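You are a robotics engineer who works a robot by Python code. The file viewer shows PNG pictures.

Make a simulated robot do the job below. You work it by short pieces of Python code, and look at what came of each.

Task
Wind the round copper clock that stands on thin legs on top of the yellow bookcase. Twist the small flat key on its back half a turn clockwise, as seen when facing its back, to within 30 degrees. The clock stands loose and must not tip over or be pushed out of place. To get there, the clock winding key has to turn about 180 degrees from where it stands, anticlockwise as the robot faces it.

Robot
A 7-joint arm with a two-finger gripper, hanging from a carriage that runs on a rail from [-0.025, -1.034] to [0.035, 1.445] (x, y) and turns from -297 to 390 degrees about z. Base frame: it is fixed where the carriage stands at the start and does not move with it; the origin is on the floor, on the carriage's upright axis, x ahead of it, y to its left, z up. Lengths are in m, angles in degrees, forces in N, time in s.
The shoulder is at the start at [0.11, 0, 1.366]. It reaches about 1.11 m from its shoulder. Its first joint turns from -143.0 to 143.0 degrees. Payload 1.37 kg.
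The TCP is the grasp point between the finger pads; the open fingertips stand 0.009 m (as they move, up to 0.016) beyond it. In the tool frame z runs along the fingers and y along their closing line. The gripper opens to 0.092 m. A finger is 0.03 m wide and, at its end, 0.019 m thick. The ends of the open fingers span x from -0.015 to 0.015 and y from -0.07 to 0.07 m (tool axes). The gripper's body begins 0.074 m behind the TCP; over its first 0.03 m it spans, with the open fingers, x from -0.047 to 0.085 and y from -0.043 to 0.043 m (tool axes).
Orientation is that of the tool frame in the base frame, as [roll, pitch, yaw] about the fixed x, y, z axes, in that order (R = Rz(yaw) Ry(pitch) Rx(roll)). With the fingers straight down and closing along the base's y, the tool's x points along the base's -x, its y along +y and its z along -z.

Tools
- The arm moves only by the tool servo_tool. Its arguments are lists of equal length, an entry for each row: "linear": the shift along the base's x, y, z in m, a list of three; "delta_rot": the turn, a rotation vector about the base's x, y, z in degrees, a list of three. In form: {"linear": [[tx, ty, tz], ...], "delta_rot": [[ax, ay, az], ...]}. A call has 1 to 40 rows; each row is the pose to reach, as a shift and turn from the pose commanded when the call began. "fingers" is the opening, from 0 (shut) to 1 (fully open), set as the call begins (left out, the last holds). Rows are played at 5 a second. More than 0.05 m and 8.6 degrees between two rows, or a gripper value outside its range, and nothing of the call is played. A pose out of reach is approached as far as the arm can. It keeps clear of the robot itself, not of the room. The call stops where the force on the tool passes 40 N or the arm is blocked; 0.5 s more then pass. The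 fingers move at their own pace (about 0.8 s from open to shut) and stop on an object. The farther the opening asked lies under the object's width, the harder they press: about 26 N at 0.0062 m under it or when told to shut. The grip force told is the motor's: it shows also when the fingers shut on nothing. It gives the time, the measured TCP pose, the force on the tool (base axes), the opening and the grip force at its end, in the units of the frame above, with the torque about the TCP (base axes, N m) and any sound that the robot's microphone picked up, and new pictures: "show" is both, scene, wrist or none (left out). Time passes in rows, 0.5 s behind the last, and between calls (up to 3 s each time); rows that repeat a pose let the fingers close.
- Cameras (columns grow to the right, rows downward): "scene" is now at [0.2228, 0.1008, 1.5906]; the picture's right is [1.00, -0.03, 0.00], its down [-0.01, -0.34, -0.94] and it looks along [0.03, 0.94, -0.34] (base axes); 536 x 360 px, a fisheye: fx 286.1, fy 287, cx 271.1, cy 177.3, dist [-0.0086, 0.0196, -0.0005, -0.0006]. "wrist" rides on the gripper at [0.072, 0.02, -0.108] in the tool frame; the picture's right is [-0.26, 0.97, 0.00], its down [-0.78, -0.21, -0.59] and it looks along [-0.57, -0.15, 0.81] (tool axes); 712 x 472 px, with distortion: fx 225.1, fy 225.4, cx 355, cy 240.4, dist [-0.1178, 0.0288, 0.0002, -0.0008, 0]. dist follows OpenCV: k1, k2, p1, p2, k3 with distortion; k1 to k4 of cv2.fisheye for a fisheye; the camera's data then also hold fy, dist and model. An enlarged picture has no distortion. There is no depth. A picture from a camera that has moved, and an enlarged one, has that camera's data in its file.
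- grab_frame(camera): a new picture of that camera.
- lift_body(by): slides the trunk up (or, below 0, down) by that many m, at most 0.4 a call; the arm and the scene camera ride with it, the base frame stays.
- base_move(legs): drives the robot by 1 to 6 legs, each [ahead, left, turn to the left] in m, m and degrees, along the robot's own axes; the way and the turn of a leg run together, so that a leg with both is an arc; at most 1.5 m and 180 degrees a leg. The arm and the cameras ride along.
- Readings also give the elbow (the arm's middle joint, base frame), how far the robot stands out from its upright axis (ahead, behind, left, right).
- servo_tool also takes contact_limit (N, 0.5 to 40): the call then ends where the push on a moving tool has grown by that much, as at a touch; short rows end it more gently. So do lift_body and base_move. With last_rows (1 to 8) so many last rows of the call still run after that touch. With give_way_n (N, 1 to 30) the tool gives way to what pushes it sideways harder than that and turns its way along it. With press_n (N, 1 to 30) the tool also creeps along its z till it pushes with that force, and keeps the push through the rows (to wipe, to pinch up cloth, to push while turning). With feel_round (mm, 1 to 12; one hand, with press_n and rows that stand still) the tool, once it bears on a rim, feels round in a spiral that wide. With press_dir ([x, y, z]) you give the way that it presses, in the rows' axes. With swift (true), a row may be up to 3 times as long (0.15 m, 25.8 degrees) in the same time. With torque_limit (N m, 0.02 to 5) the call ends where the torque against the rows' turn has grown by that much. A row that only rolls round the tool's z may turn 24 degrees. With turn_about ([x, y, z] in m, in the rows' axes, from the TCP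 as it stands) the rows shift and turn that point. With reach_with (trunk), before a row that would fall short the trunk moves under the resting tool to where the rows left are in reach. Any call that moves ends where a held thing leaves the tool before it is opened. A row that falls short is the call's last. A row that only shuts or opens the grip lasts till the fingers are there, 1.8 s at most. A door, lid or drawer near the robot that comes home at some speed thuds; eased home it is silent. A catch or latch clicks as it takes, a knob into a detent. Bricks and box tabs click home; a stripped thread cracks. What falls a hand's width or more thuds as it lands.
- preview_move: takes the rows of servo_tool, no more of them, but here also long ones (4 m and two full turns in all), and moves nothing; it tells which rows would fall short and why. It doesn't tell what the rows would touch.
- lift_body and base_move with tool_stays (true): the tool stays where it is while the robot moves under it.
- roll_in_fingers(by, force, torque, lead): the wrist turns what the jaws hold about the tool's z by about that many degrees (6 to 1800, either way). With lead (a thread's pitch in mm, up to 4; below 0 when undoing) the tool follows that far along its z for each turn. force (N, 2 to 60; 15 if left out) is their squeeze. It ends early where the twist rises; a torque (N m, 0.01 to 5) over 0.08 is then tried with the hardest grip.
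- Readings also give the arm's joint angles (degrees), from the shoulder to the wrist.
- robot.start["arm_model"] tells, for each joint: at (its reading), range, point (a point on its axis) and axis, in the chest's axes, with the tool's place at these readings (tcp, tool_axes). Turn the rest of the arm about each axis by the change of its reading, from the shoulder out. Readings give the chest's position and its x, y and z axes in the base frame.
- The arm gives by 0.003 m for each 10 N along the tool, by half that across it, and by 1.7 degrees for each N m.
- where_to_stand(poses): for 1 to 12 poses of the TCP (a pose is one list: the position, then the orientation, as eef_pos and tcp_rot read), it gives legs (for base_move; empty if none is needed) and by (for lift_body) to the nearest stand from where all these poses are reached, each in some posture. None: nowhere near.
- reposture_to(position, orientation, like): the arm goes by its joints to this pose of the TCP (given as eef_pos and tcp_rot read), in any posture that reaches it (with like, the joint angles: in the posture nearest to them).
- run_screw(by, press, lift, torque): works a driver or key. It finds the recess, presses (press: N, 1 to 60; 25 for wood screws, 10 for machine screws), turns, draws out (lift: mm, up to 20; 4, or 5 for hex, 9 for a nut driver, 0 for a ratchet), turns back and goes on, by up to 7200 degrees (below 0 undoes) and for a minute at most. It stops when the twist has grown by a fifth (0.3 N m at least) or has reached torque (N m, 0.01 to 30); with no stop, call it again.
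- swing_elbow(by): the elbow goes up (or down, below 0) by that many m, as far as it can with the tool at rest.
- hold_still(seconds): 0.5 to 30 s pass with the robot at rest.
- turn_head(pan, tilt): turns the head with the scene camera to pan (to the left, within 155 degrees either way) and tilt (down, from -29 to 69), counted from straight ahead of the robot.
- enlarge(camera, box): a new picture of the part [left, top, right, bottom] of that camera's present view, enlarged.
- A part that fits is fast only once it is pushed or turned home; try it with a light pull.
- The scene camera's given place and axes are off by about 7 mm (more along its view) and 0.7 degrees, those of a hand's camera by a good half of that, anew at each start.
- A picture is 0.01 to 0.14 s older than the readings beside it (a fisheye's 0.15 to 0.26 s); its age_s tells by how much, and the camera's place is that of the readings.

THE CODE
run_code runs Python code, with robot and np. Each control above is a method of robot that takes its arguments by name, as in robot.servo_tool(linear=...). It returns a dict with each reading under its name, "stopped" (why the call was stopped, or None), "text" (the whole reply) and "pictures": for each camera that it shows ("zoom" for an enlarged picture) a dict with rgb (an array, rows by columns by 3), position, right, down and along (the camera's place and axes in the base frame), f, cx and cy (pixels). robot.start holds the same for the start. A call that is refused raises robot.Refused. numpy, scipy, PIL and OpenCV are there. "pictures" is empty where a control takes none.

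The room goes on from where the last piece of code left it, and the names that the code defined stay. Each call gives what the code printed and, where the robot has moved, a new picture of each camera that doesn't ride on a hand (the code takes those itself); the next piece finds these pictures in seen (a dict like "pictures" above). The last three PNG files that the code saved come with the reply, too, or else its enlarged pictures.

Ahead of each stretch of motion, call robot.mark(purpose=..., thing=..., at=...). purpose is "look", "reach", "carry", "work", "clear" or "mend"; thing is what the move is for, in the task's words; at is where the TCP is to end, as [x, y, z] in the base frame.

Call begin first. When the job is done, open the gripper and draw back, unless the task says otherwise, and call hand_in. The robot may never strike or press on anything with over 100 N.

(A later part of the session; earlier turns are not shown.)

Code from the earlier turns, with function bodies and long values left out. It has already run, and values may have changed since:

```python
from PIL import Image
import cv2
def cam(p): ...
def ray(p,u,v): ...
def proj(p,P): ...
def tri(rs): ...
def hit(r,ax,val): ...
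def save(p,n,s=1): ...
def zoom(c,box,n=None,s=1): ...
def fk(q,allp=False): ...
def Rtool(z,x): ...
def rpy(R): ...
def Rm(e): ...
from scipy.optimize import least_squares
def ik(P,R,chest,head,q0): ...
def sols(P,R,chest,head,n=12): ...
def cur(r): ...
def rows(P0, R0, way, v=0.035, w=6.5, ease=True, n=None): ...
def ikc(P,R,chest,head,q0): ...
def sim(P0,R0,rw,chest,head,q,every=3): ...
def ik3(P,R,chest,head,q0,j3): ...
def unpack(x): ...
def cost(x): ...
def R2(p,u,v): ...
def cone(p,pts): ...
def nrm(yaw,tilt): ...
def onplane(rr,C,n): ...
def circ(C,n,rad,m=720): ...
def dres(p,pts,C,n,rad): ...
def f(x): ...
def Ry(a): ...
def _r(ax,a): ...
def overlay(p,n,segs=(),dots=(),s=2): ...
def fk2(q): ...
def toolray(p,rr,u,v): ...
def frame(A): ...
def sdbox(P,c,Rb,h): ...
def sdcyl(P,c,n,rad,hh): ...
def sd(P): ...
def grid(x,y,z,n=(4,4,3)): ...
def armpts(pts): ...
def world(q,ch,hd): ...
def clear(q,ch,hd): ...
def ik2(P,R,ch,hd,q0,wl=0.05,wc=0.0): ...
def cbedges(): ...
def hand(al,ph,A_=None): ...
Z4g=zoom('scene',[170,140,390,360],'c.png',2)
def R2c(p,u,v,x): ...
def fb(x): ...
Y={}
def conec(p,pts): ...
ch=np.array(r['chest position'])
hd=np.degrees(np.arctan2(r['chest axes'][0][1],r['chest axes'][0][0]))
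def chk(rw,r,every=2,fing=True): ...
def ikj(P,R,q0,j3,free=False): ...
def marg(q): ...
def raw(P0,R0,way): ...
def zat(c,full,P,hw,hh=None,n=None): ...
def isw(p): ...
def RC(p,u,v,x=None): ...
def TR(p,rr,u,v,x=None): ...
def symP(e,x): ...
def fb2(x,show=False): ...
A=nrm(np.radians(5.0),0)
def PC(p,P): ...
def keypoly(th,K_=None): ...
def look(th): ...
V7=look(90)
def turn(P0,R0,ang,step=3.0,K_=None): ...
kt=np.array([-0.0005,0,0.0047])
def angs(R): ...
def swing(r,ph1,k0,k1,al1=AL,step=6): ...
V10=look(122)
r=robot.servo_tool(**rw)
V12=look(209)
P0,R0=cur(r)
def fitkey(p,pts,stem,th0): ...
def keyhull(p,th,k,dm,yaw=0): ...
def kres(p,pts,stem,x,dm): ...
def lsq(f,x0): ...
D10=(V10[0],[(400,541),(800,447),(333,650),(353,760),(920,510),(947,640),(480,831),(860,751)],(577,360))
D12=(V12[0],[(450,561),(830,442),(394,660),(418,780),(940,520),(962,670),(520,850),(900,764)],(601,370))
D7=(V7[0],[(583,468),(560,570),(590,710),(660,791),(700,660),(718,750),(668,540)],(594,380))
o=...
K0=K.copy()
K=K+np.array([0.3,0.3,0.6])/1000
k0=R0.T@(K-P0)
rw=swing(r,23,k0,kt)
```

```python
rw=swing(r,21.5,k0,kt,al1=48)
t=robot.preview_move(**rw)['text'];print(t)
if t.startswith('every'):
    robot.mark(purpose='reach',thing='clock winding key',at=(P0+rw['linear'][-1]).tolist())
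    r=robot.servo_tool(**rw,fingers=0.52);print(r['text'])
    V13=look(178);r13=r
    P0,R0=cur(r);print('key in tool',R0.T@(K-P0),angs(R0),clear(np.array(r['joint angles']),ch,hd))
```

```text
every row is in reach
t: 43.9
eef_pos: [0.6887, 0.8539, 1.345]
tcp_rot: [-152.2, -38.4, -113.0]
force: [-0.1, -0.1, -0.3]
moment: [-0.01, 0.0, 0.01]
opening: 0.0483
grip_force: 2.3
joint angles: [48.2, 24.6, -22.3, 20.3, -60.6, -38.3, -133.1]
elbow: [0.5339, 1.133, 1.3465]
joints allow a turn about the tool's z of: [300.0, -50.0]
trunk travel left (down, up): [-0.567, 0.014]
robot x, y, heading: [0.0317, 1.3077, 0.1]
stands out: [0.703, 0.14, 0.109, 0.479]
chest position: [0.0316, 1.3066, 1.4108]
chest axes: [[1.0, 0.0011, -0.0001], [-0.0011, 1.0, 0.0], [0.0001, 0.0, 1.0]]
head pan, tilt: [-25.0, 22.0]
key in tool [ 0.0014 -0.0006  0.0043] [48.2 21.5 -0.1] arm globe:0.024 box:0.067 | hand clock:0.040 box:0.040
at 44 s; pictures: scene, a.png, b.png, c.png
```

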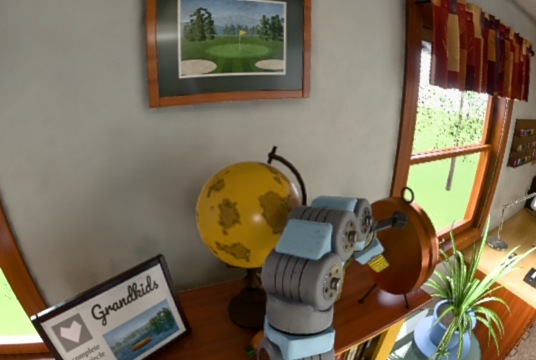

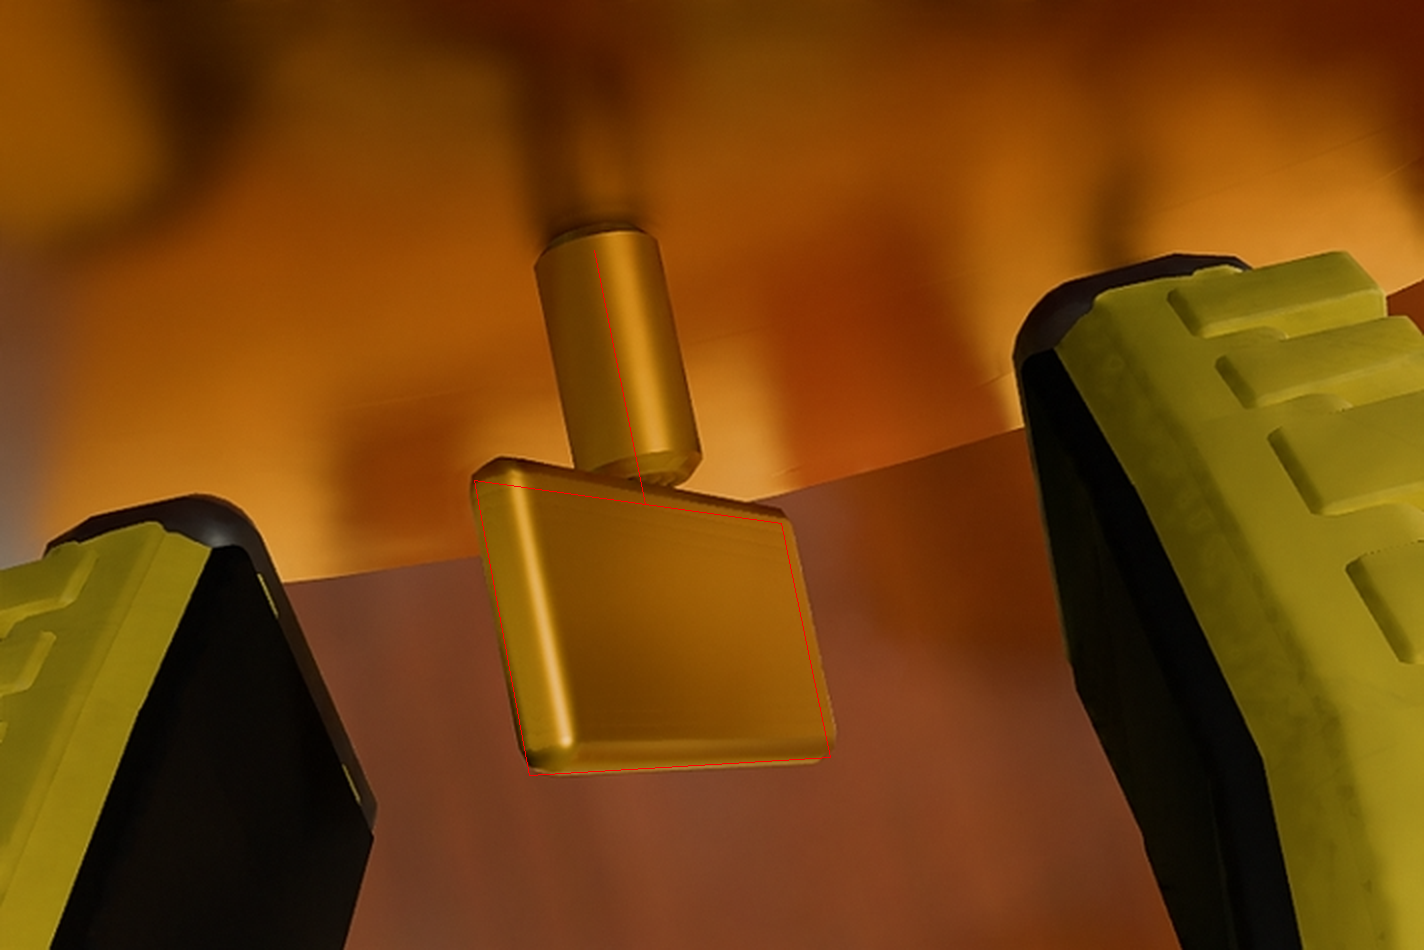

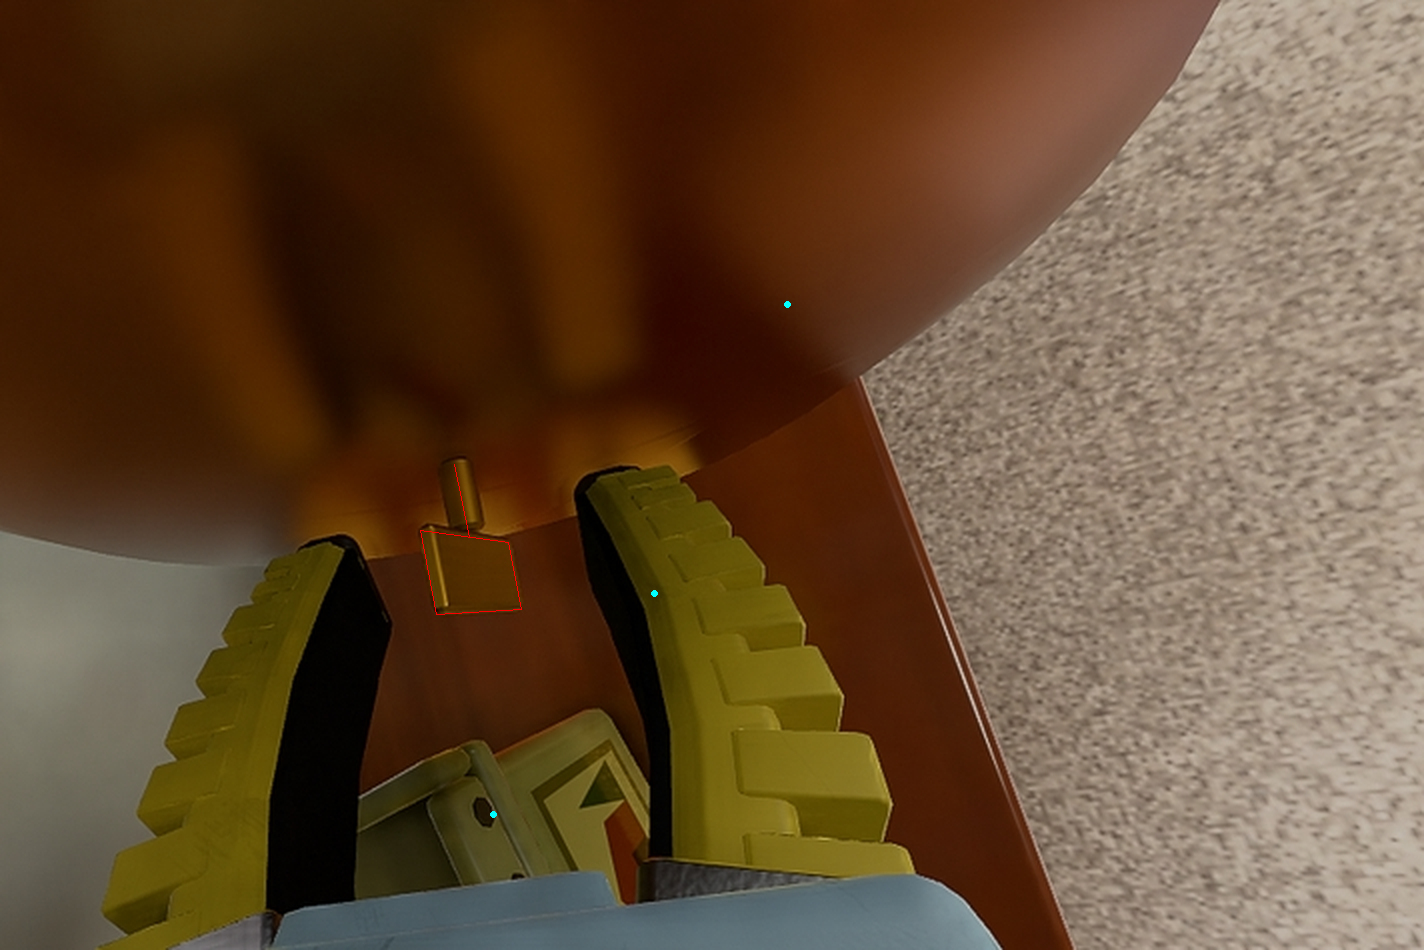

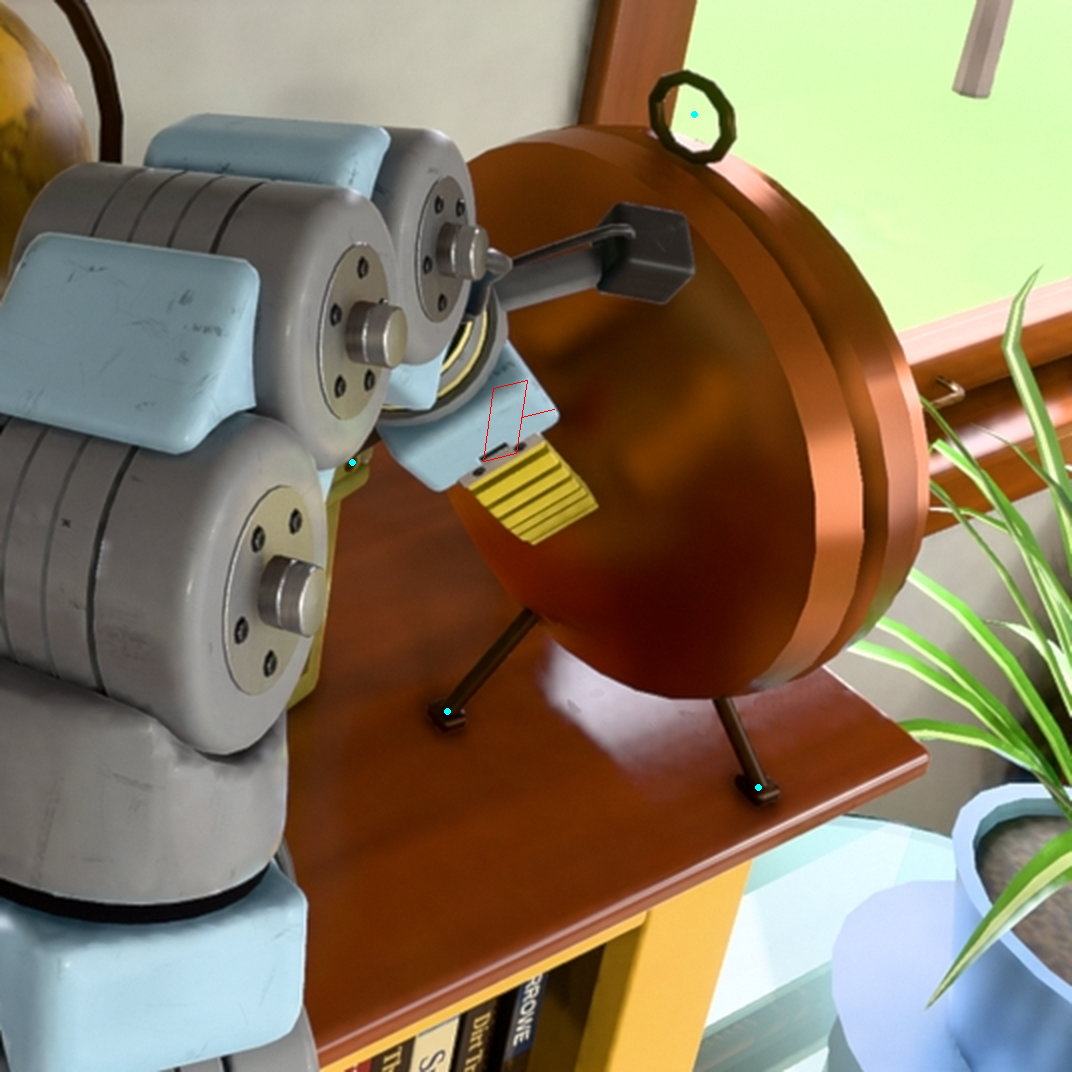

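```python
d=(R0[:,0]*0.0008).tolist()
robot.mark(purpose='work',thing='clock winding key',at=(P0+d).tolist())
r=robot.servo_tool(linear=[d,d],delta_rot=[[0,0,0]]*2,fingers=0.0);print(r['text'])
V14=look(201.5);r14=r
P0,R0=cur(r);print('key in tool',R0.T@(K-P0),angs(R0))
```

```text
t: 44.8
eef_pos: [0.6899, 0.8536, 1.3463]
tcp_rot: [-152.2, -38.4, -113.1]
force: [-3.4, 3.1, 2.1]
moment: [-0.01, -0.01, -0.05]
opening: 0.0
grip_force: 22.7
joint angles: [48.2, 24.7, -22.3, 20.2, -60.6, -38.3, -133.0]
elbow: [0.5348, 1.1357, 1.3476]
joints allow a turn about the tool's z of: [300.0, -50.0]
trunk travel left (down, up): [-0.567, 0.014]
robot x, y, heading: [0.0318, 1.3078, 0.1]
stands out: [0.688, 0.14, 0.109, 0.476]
chest position: [0.0316, 1.3067, 1.4109]
chest axes: [[1.0, 0.0012, -0.0001], [-0.0012, 1.0, 0.0001], [0.0001, -0.0001, 1.0]]
head pan, tilt: [-25.0, 22.0]
key in tool [0.0007 0.001  0.0047] [48.2 21.5 -0. ]
at 45 s; pictures: scene, a.png, b.png, c.png
```

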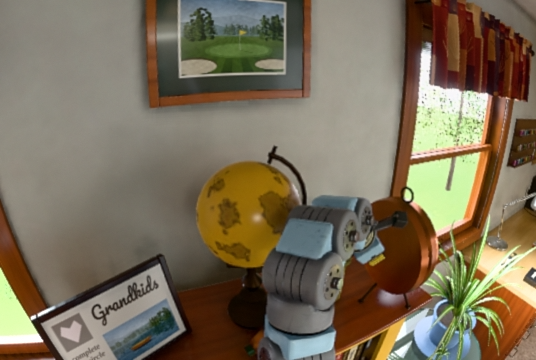

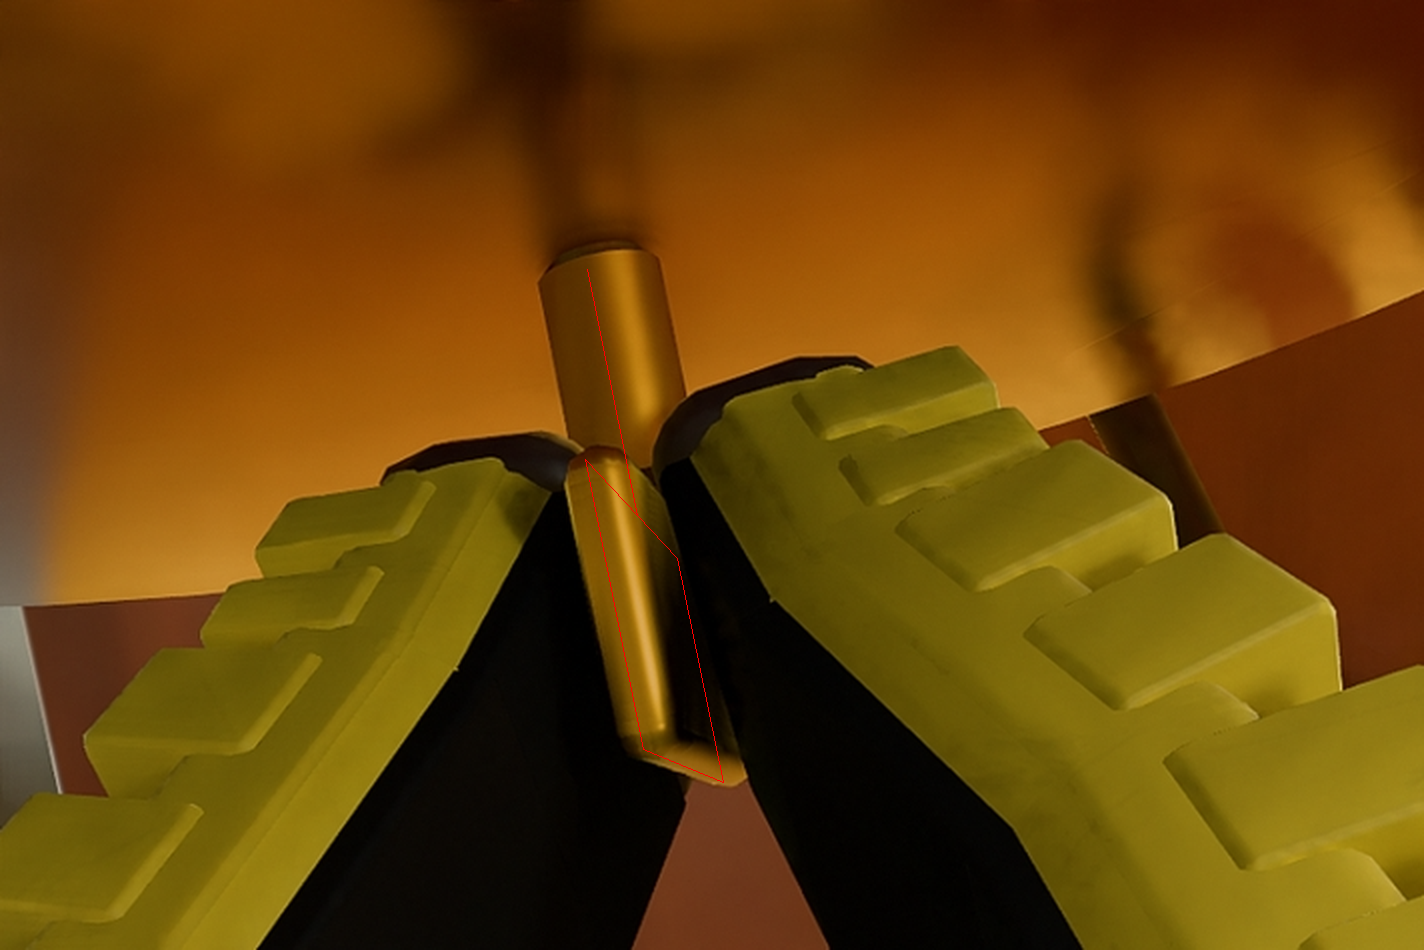

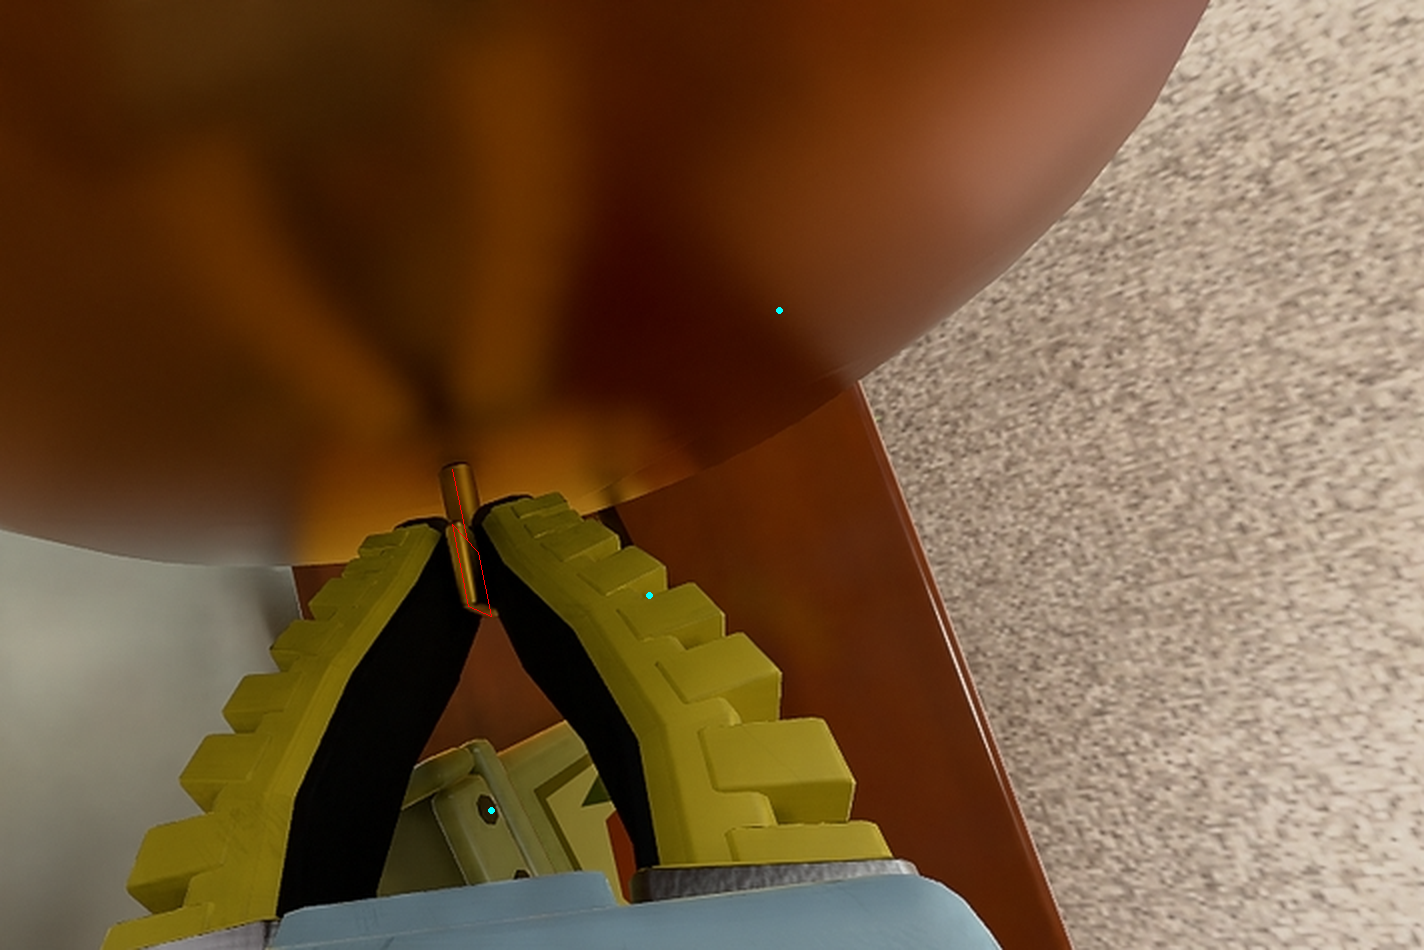

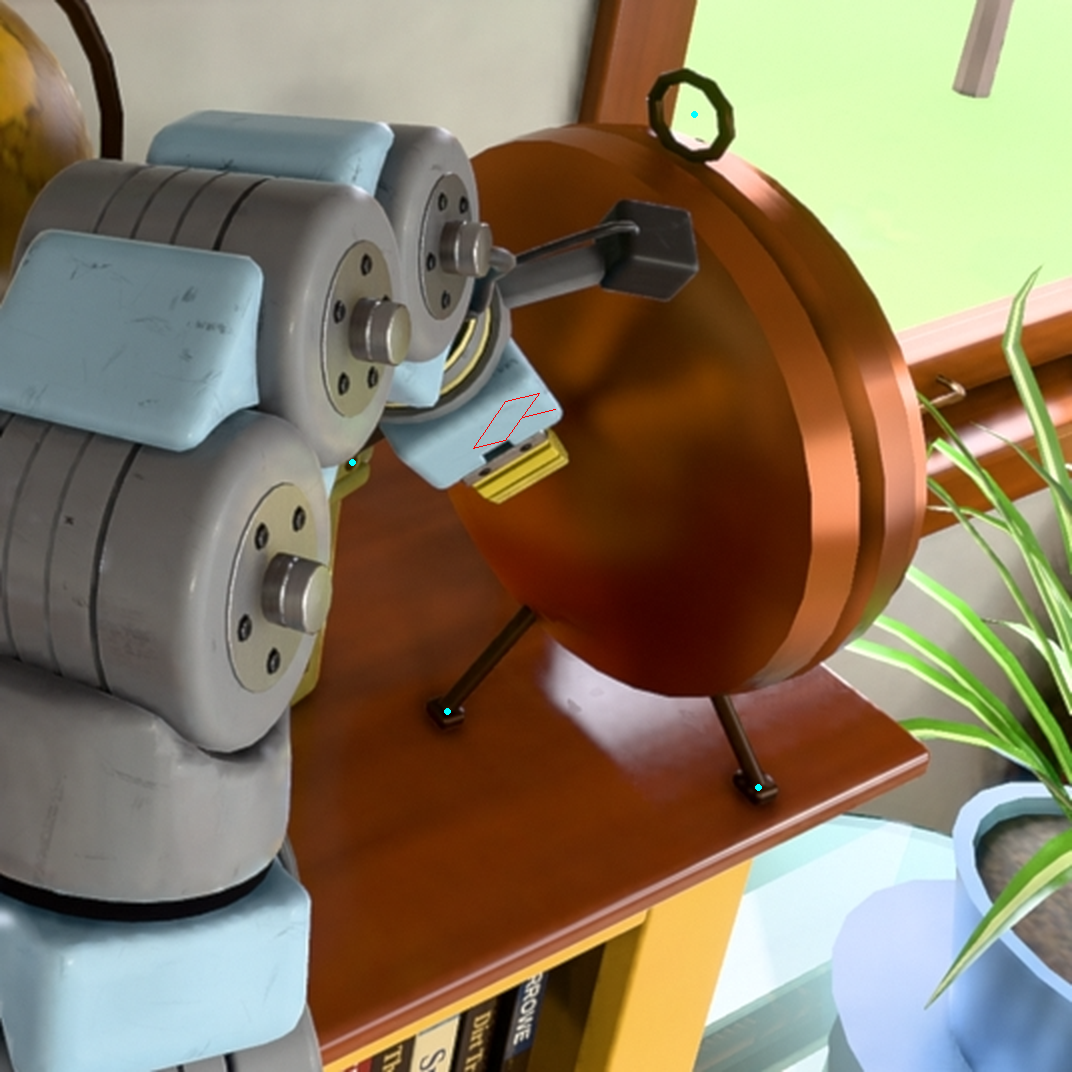

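```python
rw=turn(P0,R0,69.5,step=3.2,K_=P0+R0@np.array([0,0.0002,0.0047]))
Lr=np.array(rw['linear']);Lr+=np.outer(np.minimum(1,(np.arange(len(Lr))+1)/3),[-0.0006,0.0004,0]);rw['linear']=Lr.tolist()
t=robot.preview_move(**rw)['text'];print(t)
if t.startswith('every'):
    robot.mark(purpose='work',thing='clock winding key',at=(P0+rw['linear'][-1]).tolist())
    r=robot.servo_tool(**rw);print(r['text'])
    V15=look(270);r15=r
    P0,R0=cur(r);print('key in tool',R0.T@(K-P0),angs(R0))
```

```text
every row is in reach
t: 50.1
eef_pos: [0.6877, 0.8533, 1.3426]
tcp_rot: [-88.9, 0.8, -136.7]
force: [-0.8, 3.8, 1.8]
moment: [-0.02, -0.02, 0.05]
opening: 0.0
grip_force: 22.8
joint angles: [47.5, 11.4, -28.9, 29.5, -34.6, -17.8, -119.5]
elbow: [0.467, 1.2068, 1.1925]
joints allow a turn about the tool's z of: [300.0, -130.0]
trunk travel left (down, up): [-0.567, 0.014]
robot x, y, heading: [0.0317, 1.3077, 0.1]
stands out: [0.677, 0.14, 0.109, 0.475]
chest position: [0.0316, 1.3067, 1.4108]
chest axes: [[1.0, 0.001, 0.0], [-0.001, 1.0, 0.0002], [0.0, -0.0002, 1.0]]
head pan, tilt: [-25.0, 22.0]
key in tool [ 0.0008 -0.0004  0.0039] [48.3 91.5 -0.1]
at 50 s; pictures: scene, a.png, b.png, c.png
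```

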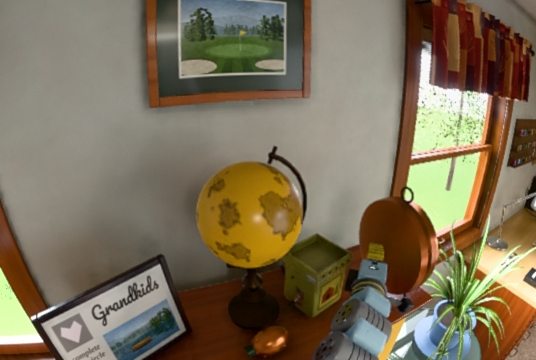

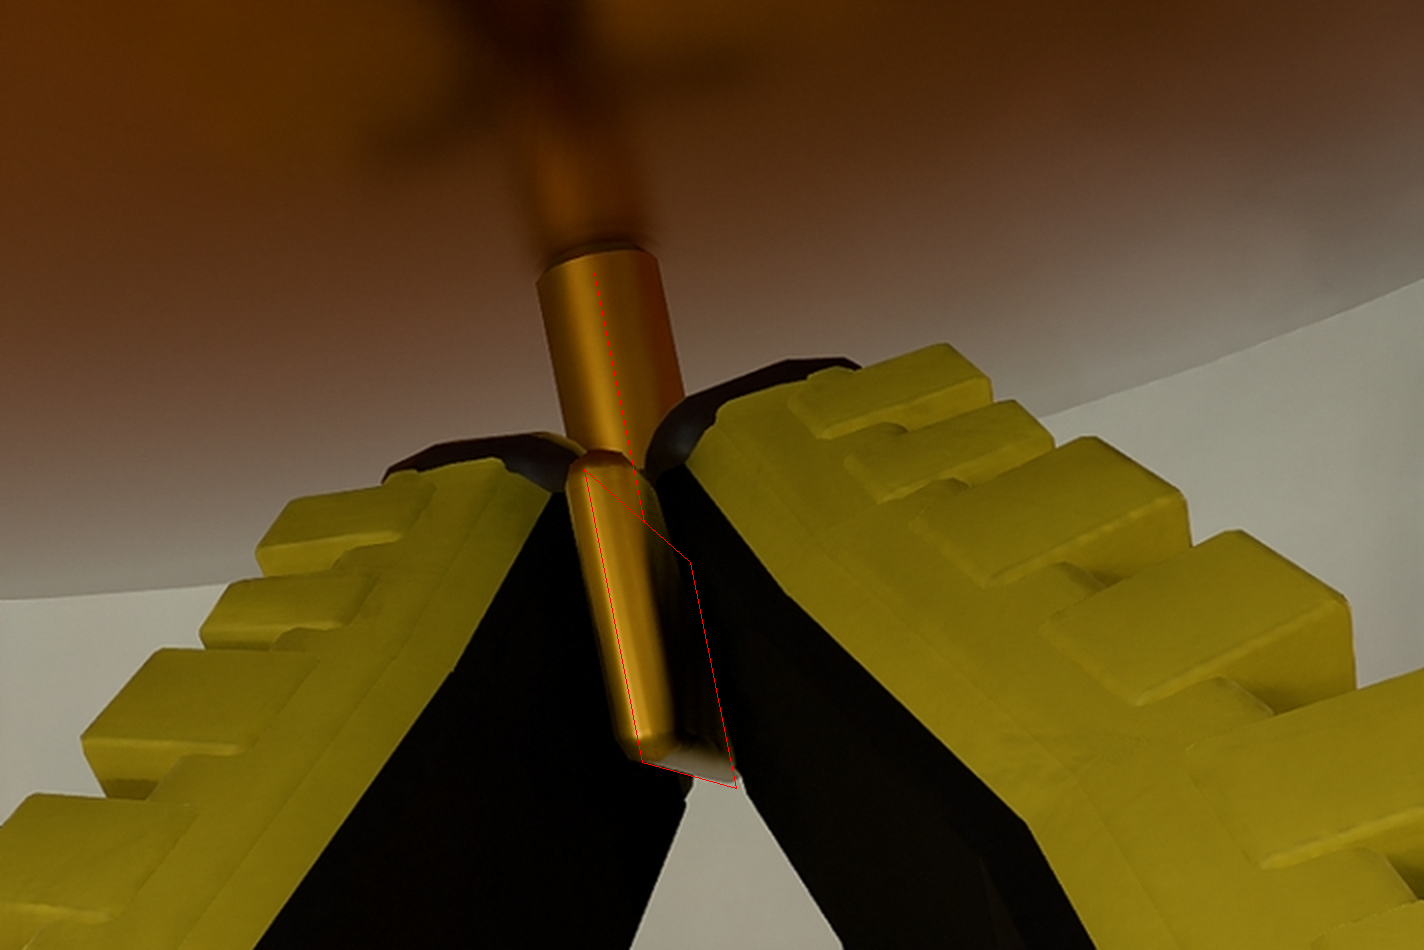

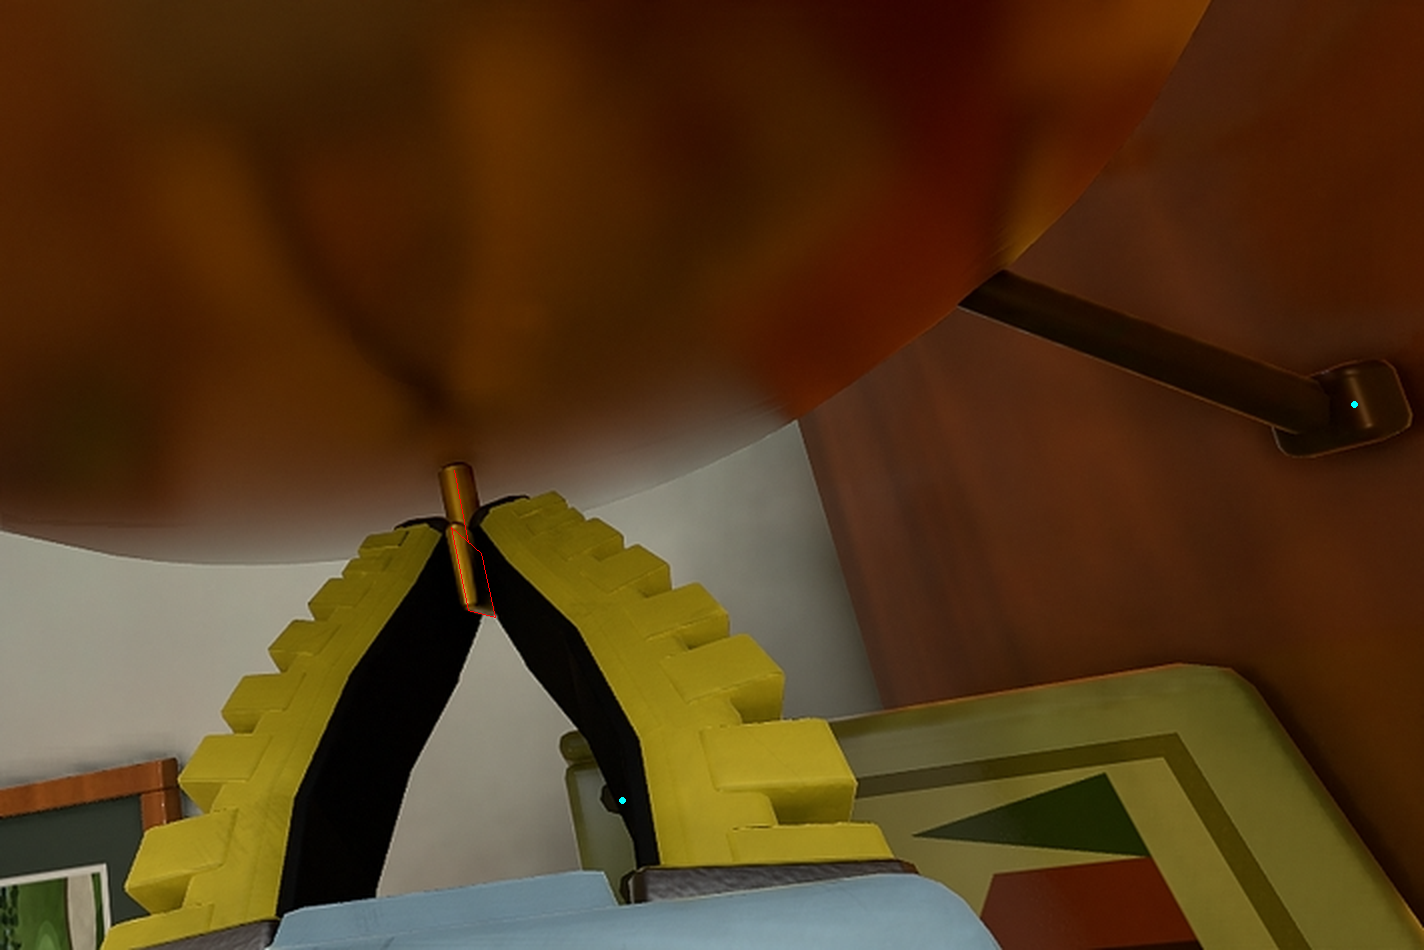

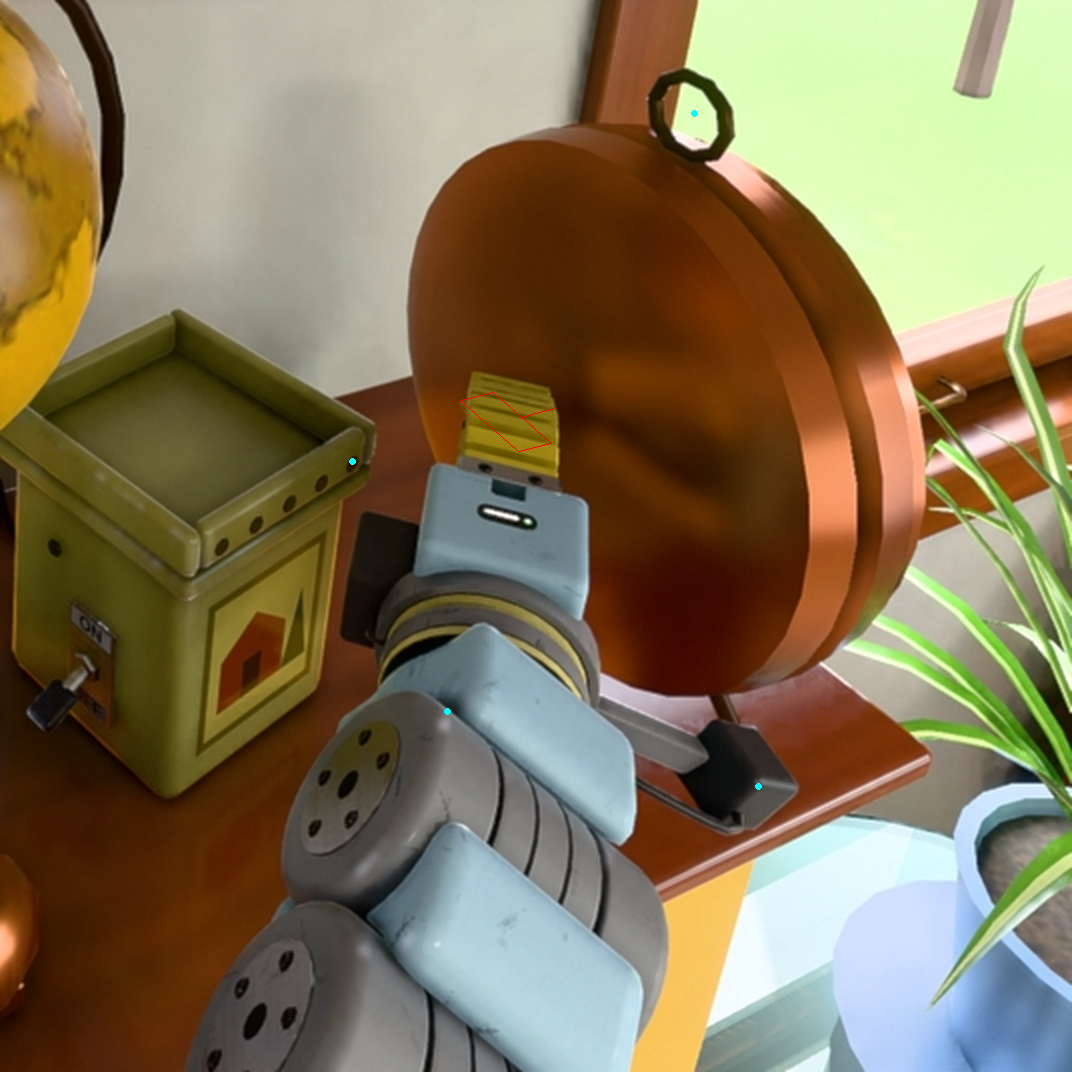

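```python
FP=grid((-.015,.015),(-.07,.07),(-.06,.012),(2,5,4))
way=[(P0-R0[:,2]*0.04,R0),([0.62,0.915,1.345],hand(24,91)),([0.565,0.95,1.36],hand(-2,91))]
rw=rows(P0,R0,way,v=0.018,w=5)
rw=dict(linear=[[0,0,0]]+rw['linear'],delta_rot=[[0,0,0]]+rw['delta_rot'])
chk(rw,r)
```

```text
0 [0.688 0.853 1.343] [  46.   12.  -26.   30.  -33.  -19. -116.] 0.0 arm box:0.061 clock:0.081 | hand box:0.039 clock:0.042 | fing clock:0.008
2 [0.675 0.868 1.342] [  41.   11.  -22.   31.  -31.  -20. -113.] 0.0 arm box:0.071 case:0.090 | hand box:0.048 clock:0.060 | fing clock:0.022
4 [0.654 0.888 1.342] [  35.   11.  -19.   33.  -35.  -21. -110.] 0.0 arm box:0.084 orn:0.088 | hand box:0.058 orn:0.092 | fing clock:0.040
6 [0.639 0.901 1.343] [  28.   11.  -18.   33.  -53.  -20. -100.] 0.0 arm orn:0.078 box:0.083 | hand box:0.056 orn:0.081 | fing clock:0.052
8 [0.624 0.912 1.345] [ 22.  11. -15.  32. -68. -21. -87.] 0.0 arm case:0.071 orn:0.073 | hand box:0.055 orn:0.074 | fing clock:0.064
10 [0.606 0.924 1.347] [ 17.  12. -11.  31. -80. -23. -76.] 0.0 arm case:0.056 orn:0.068 | hand box:0.060 orn:0.073 | fing clock:0.081
12 [0.587 0.937 1.353] [ 13.  13.  -8.  30. -89. -26. -69.] 0.0 arm case:0.042 orn:0.056 | hand box:0.067 globe:0.074 | fing orn:0.087
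14 [0.569 0.948 1.359] [ 10.  14.  -6.  28. -96. -28. -65.] 0.0 arm case:0.032 orn:0.049 | hand globe:0.070 box:0.074 | fing orn:0.090
15 [0.565 0.95  1.36 ] [ 10.  14.  -6.  28. -98. -28. -64.] 0.0 arm case:0.030 orn:0.049 | hand globe:0.070 box:0.075 | fing orn:0.091
every row is in reach
at 50 s; pictures: scene
```

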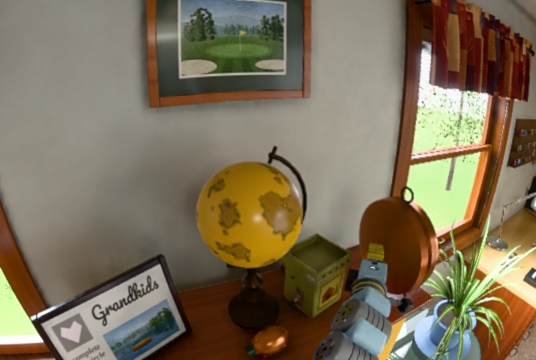

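```python
way=[(P0-R0[:,2]*0.035,R0),([0.62,0.898,1.346],hand(35,90)),([0.55,0.905,1.35],hand(13,90))]
rw=rows(P0,R0,way,v=0.018,w=5)
rw=dict(linear=[[0,0,0]]+rw['linear'],delta_rot=[[0,0,0]]+rw['delta_rot'])
chk(rw,r)
if robot.preview_move(**rw)['text'].startswith('every'):
    robot.mark(purpose='clear',thing='clock winding key',at=(P0+rw['linear'][-1]).tolist())
    r=robot.servo_tool(**rw,fingers=1.0);print(r['text'])
    Ze=zoom('scene',[343,221,403,281]);overlay(PC(Ze,0),'a.png',keypoly(270,K0))
    Zc=zoom('scene',[283,176,443,336]);overlay(PC(Zc,0),'b.png',[],[Y['footB'],Y['dot5'],Y['dot1'],Y['footL'],Y['ring']])
    Zg=zoom('scene',[170,140,390,360]);Image.fromarray(np.hstack([Z4g['rgb'],Zg['rgb']])).save('c.png')
```

```text
0 [0.688 0.853 1.343] [  46.   12.  -26.   30.  -33.  -19. -116.] 0.0 arm box:0.061 clock:0.081 | hand box:0.039 clock:0.042 | fing clock:0.008
2 [0.677 0.867 1.342] [  41.   11.  -22.   31.  -31.  -20. -113.] 0.0 arm box:0.069 case:0.089 | hand box:0.046 clock:0.059 | fing clock:0.021
4 [0.652 0.886 1.343] [  34.   11.  -19.   33.  -36.  -21. -110.] 0.0 arm box:0.085 orn:0.090 | hand box:0.059 orn:0.094 | fing clock:0.038
6 [0.622 0.898 1.346] [  27.   11.  -17.   34.  -51.  -21. -103.] 0.0 arm case:0.090 orn:0.093 | hand box:0.073 orn:0.095 | fing clock:0.048
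8 [0.593 0.902 1.348] [ 23.  11. -15.  34. -64. -21. -95.] 0.0 arm case:0.085 orn:0.097 | hand box:0.086 orn:0.099 | fing clock:0.057
10 [0.565 0.905 1.349] [ 20.  11. -13.  33. -75. -22. -87.] 0.0 arm case:0.079 orn:0.102 | hand box:0.100 orn:0.104 | fing clock:0.064
12 [0.55  0.905 1.35 ] [ 19.  11. -12.  33. -80. -23. -83.] 0.0 arm case:0.075 orn:0.097 | hand box:0.107 orn:0.108 | fing clock:0.067
every row is in reach
t: 54.1
eef_pos: [0.5486, 0.9044, 1.3499]
tcp_rot: [-90.3, -0.2, -171.9]
force: [0.4, -0.9, 0.6]
moment: [0.04, -0.02, 0.02]
opening: 0.0922
grip_force: 0.0
joint angles: [21.7, 11.6, -20.1, 32.8, -89.3, -19.4, -85.1]
elbow: [0.4789, 1.2964, 1.1785]
joints allow a turn about the tool's z of: [250.0, -90.0]
trunk travel left (down, up): [-0.567, 0.014]
robot x, y, heading: [0.0318, 1.3077, 0.1]
stands out: [0.552, 0.14, 0.101, 0.417]
chest position: [0.0316, 1.3066, 1.4108]
chest axes: [[1.0, 0.0012, 0.0], [-0.0012, 1.0, 0.0], [0.0, 0.0, 1.0]]
head pan, tilt: [-25.0, 22.0]
at 54 s; pictures: scene, a.png, b.png, c.png
```

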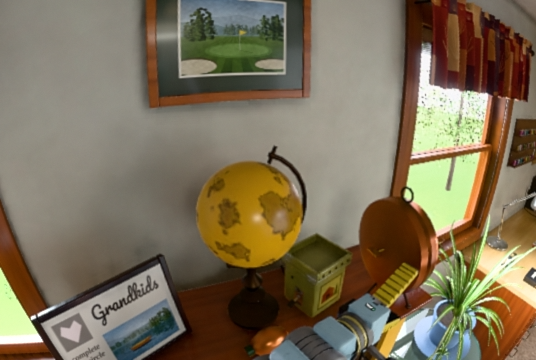

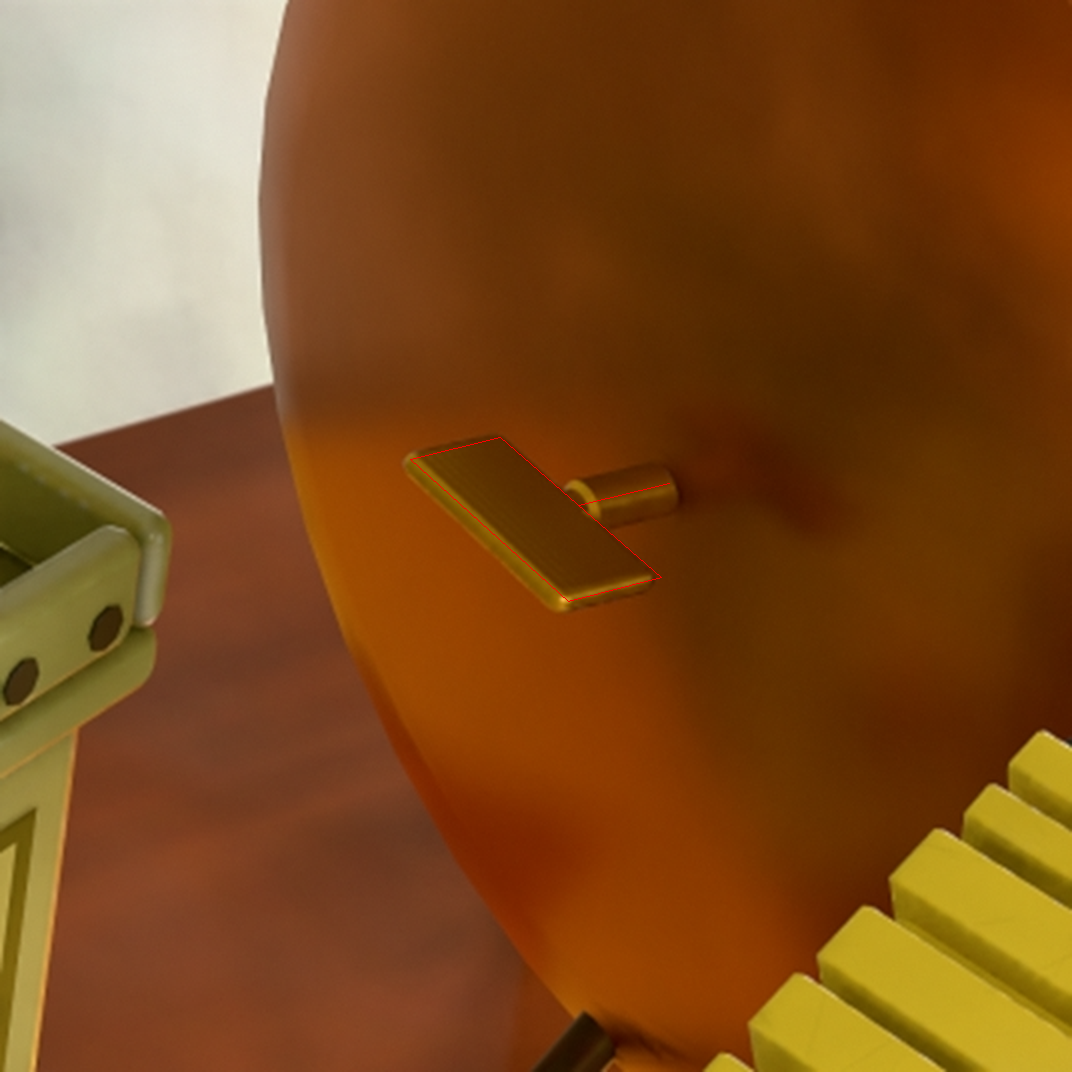

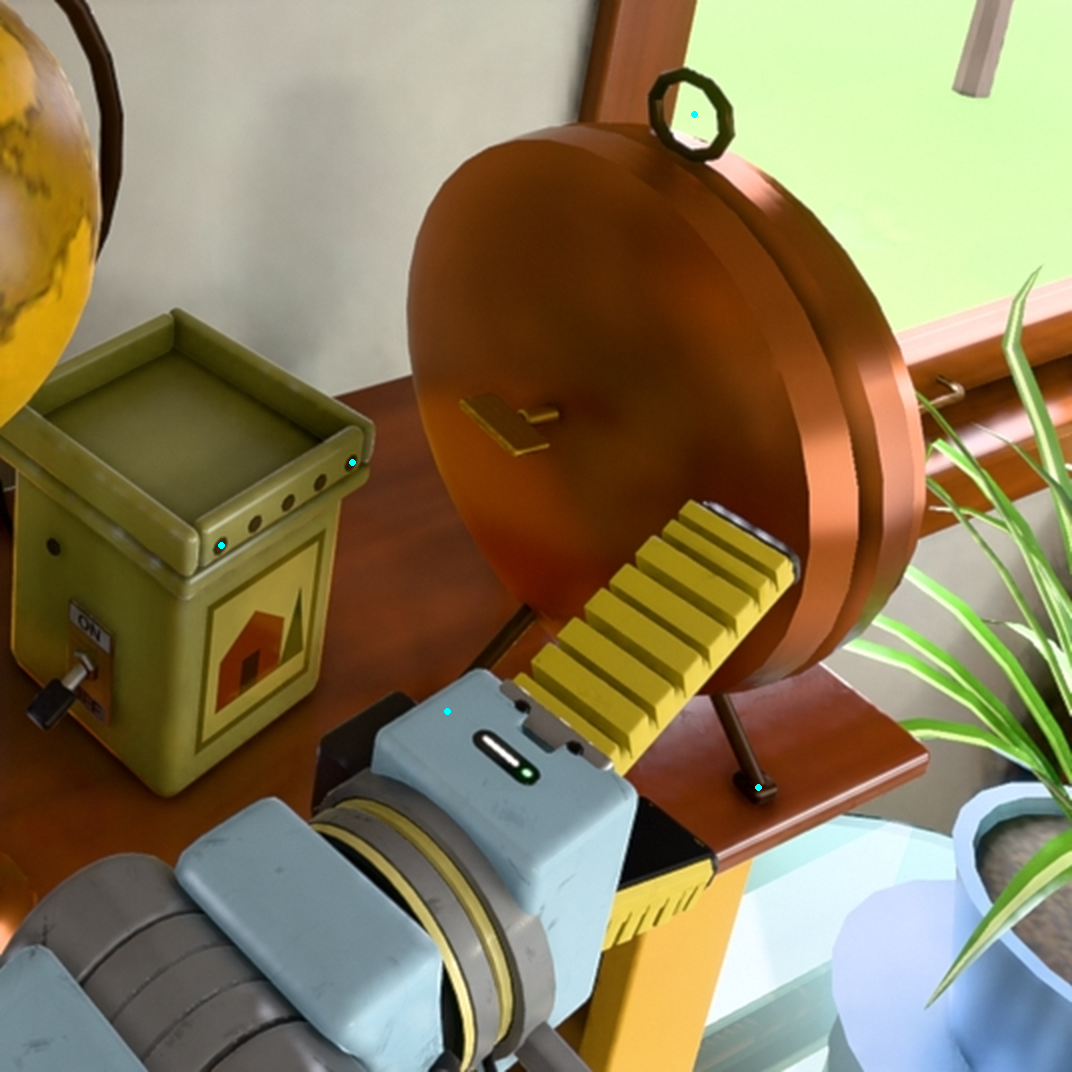

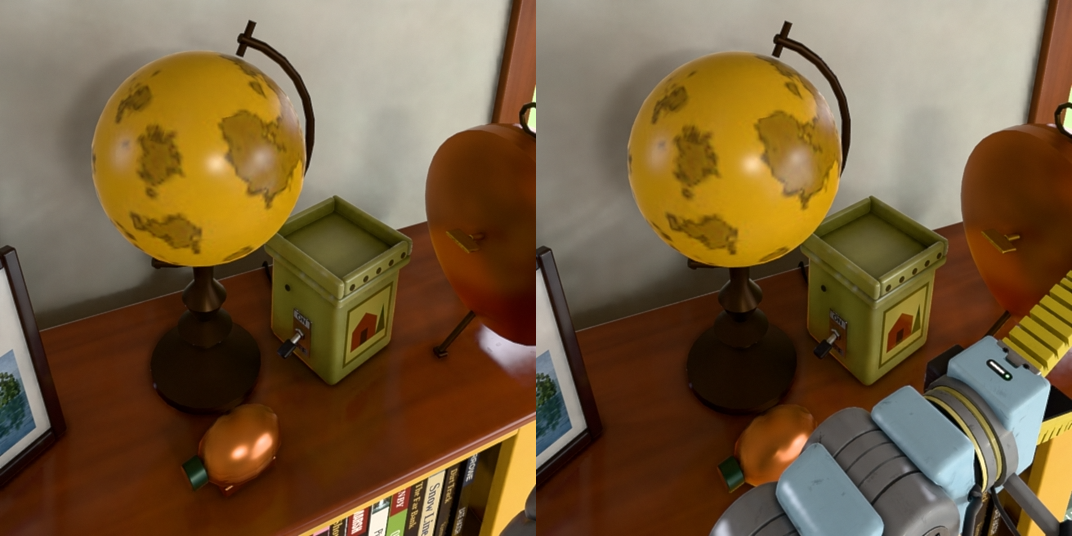

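Request:
hand_in()

```text
Handed in.
```

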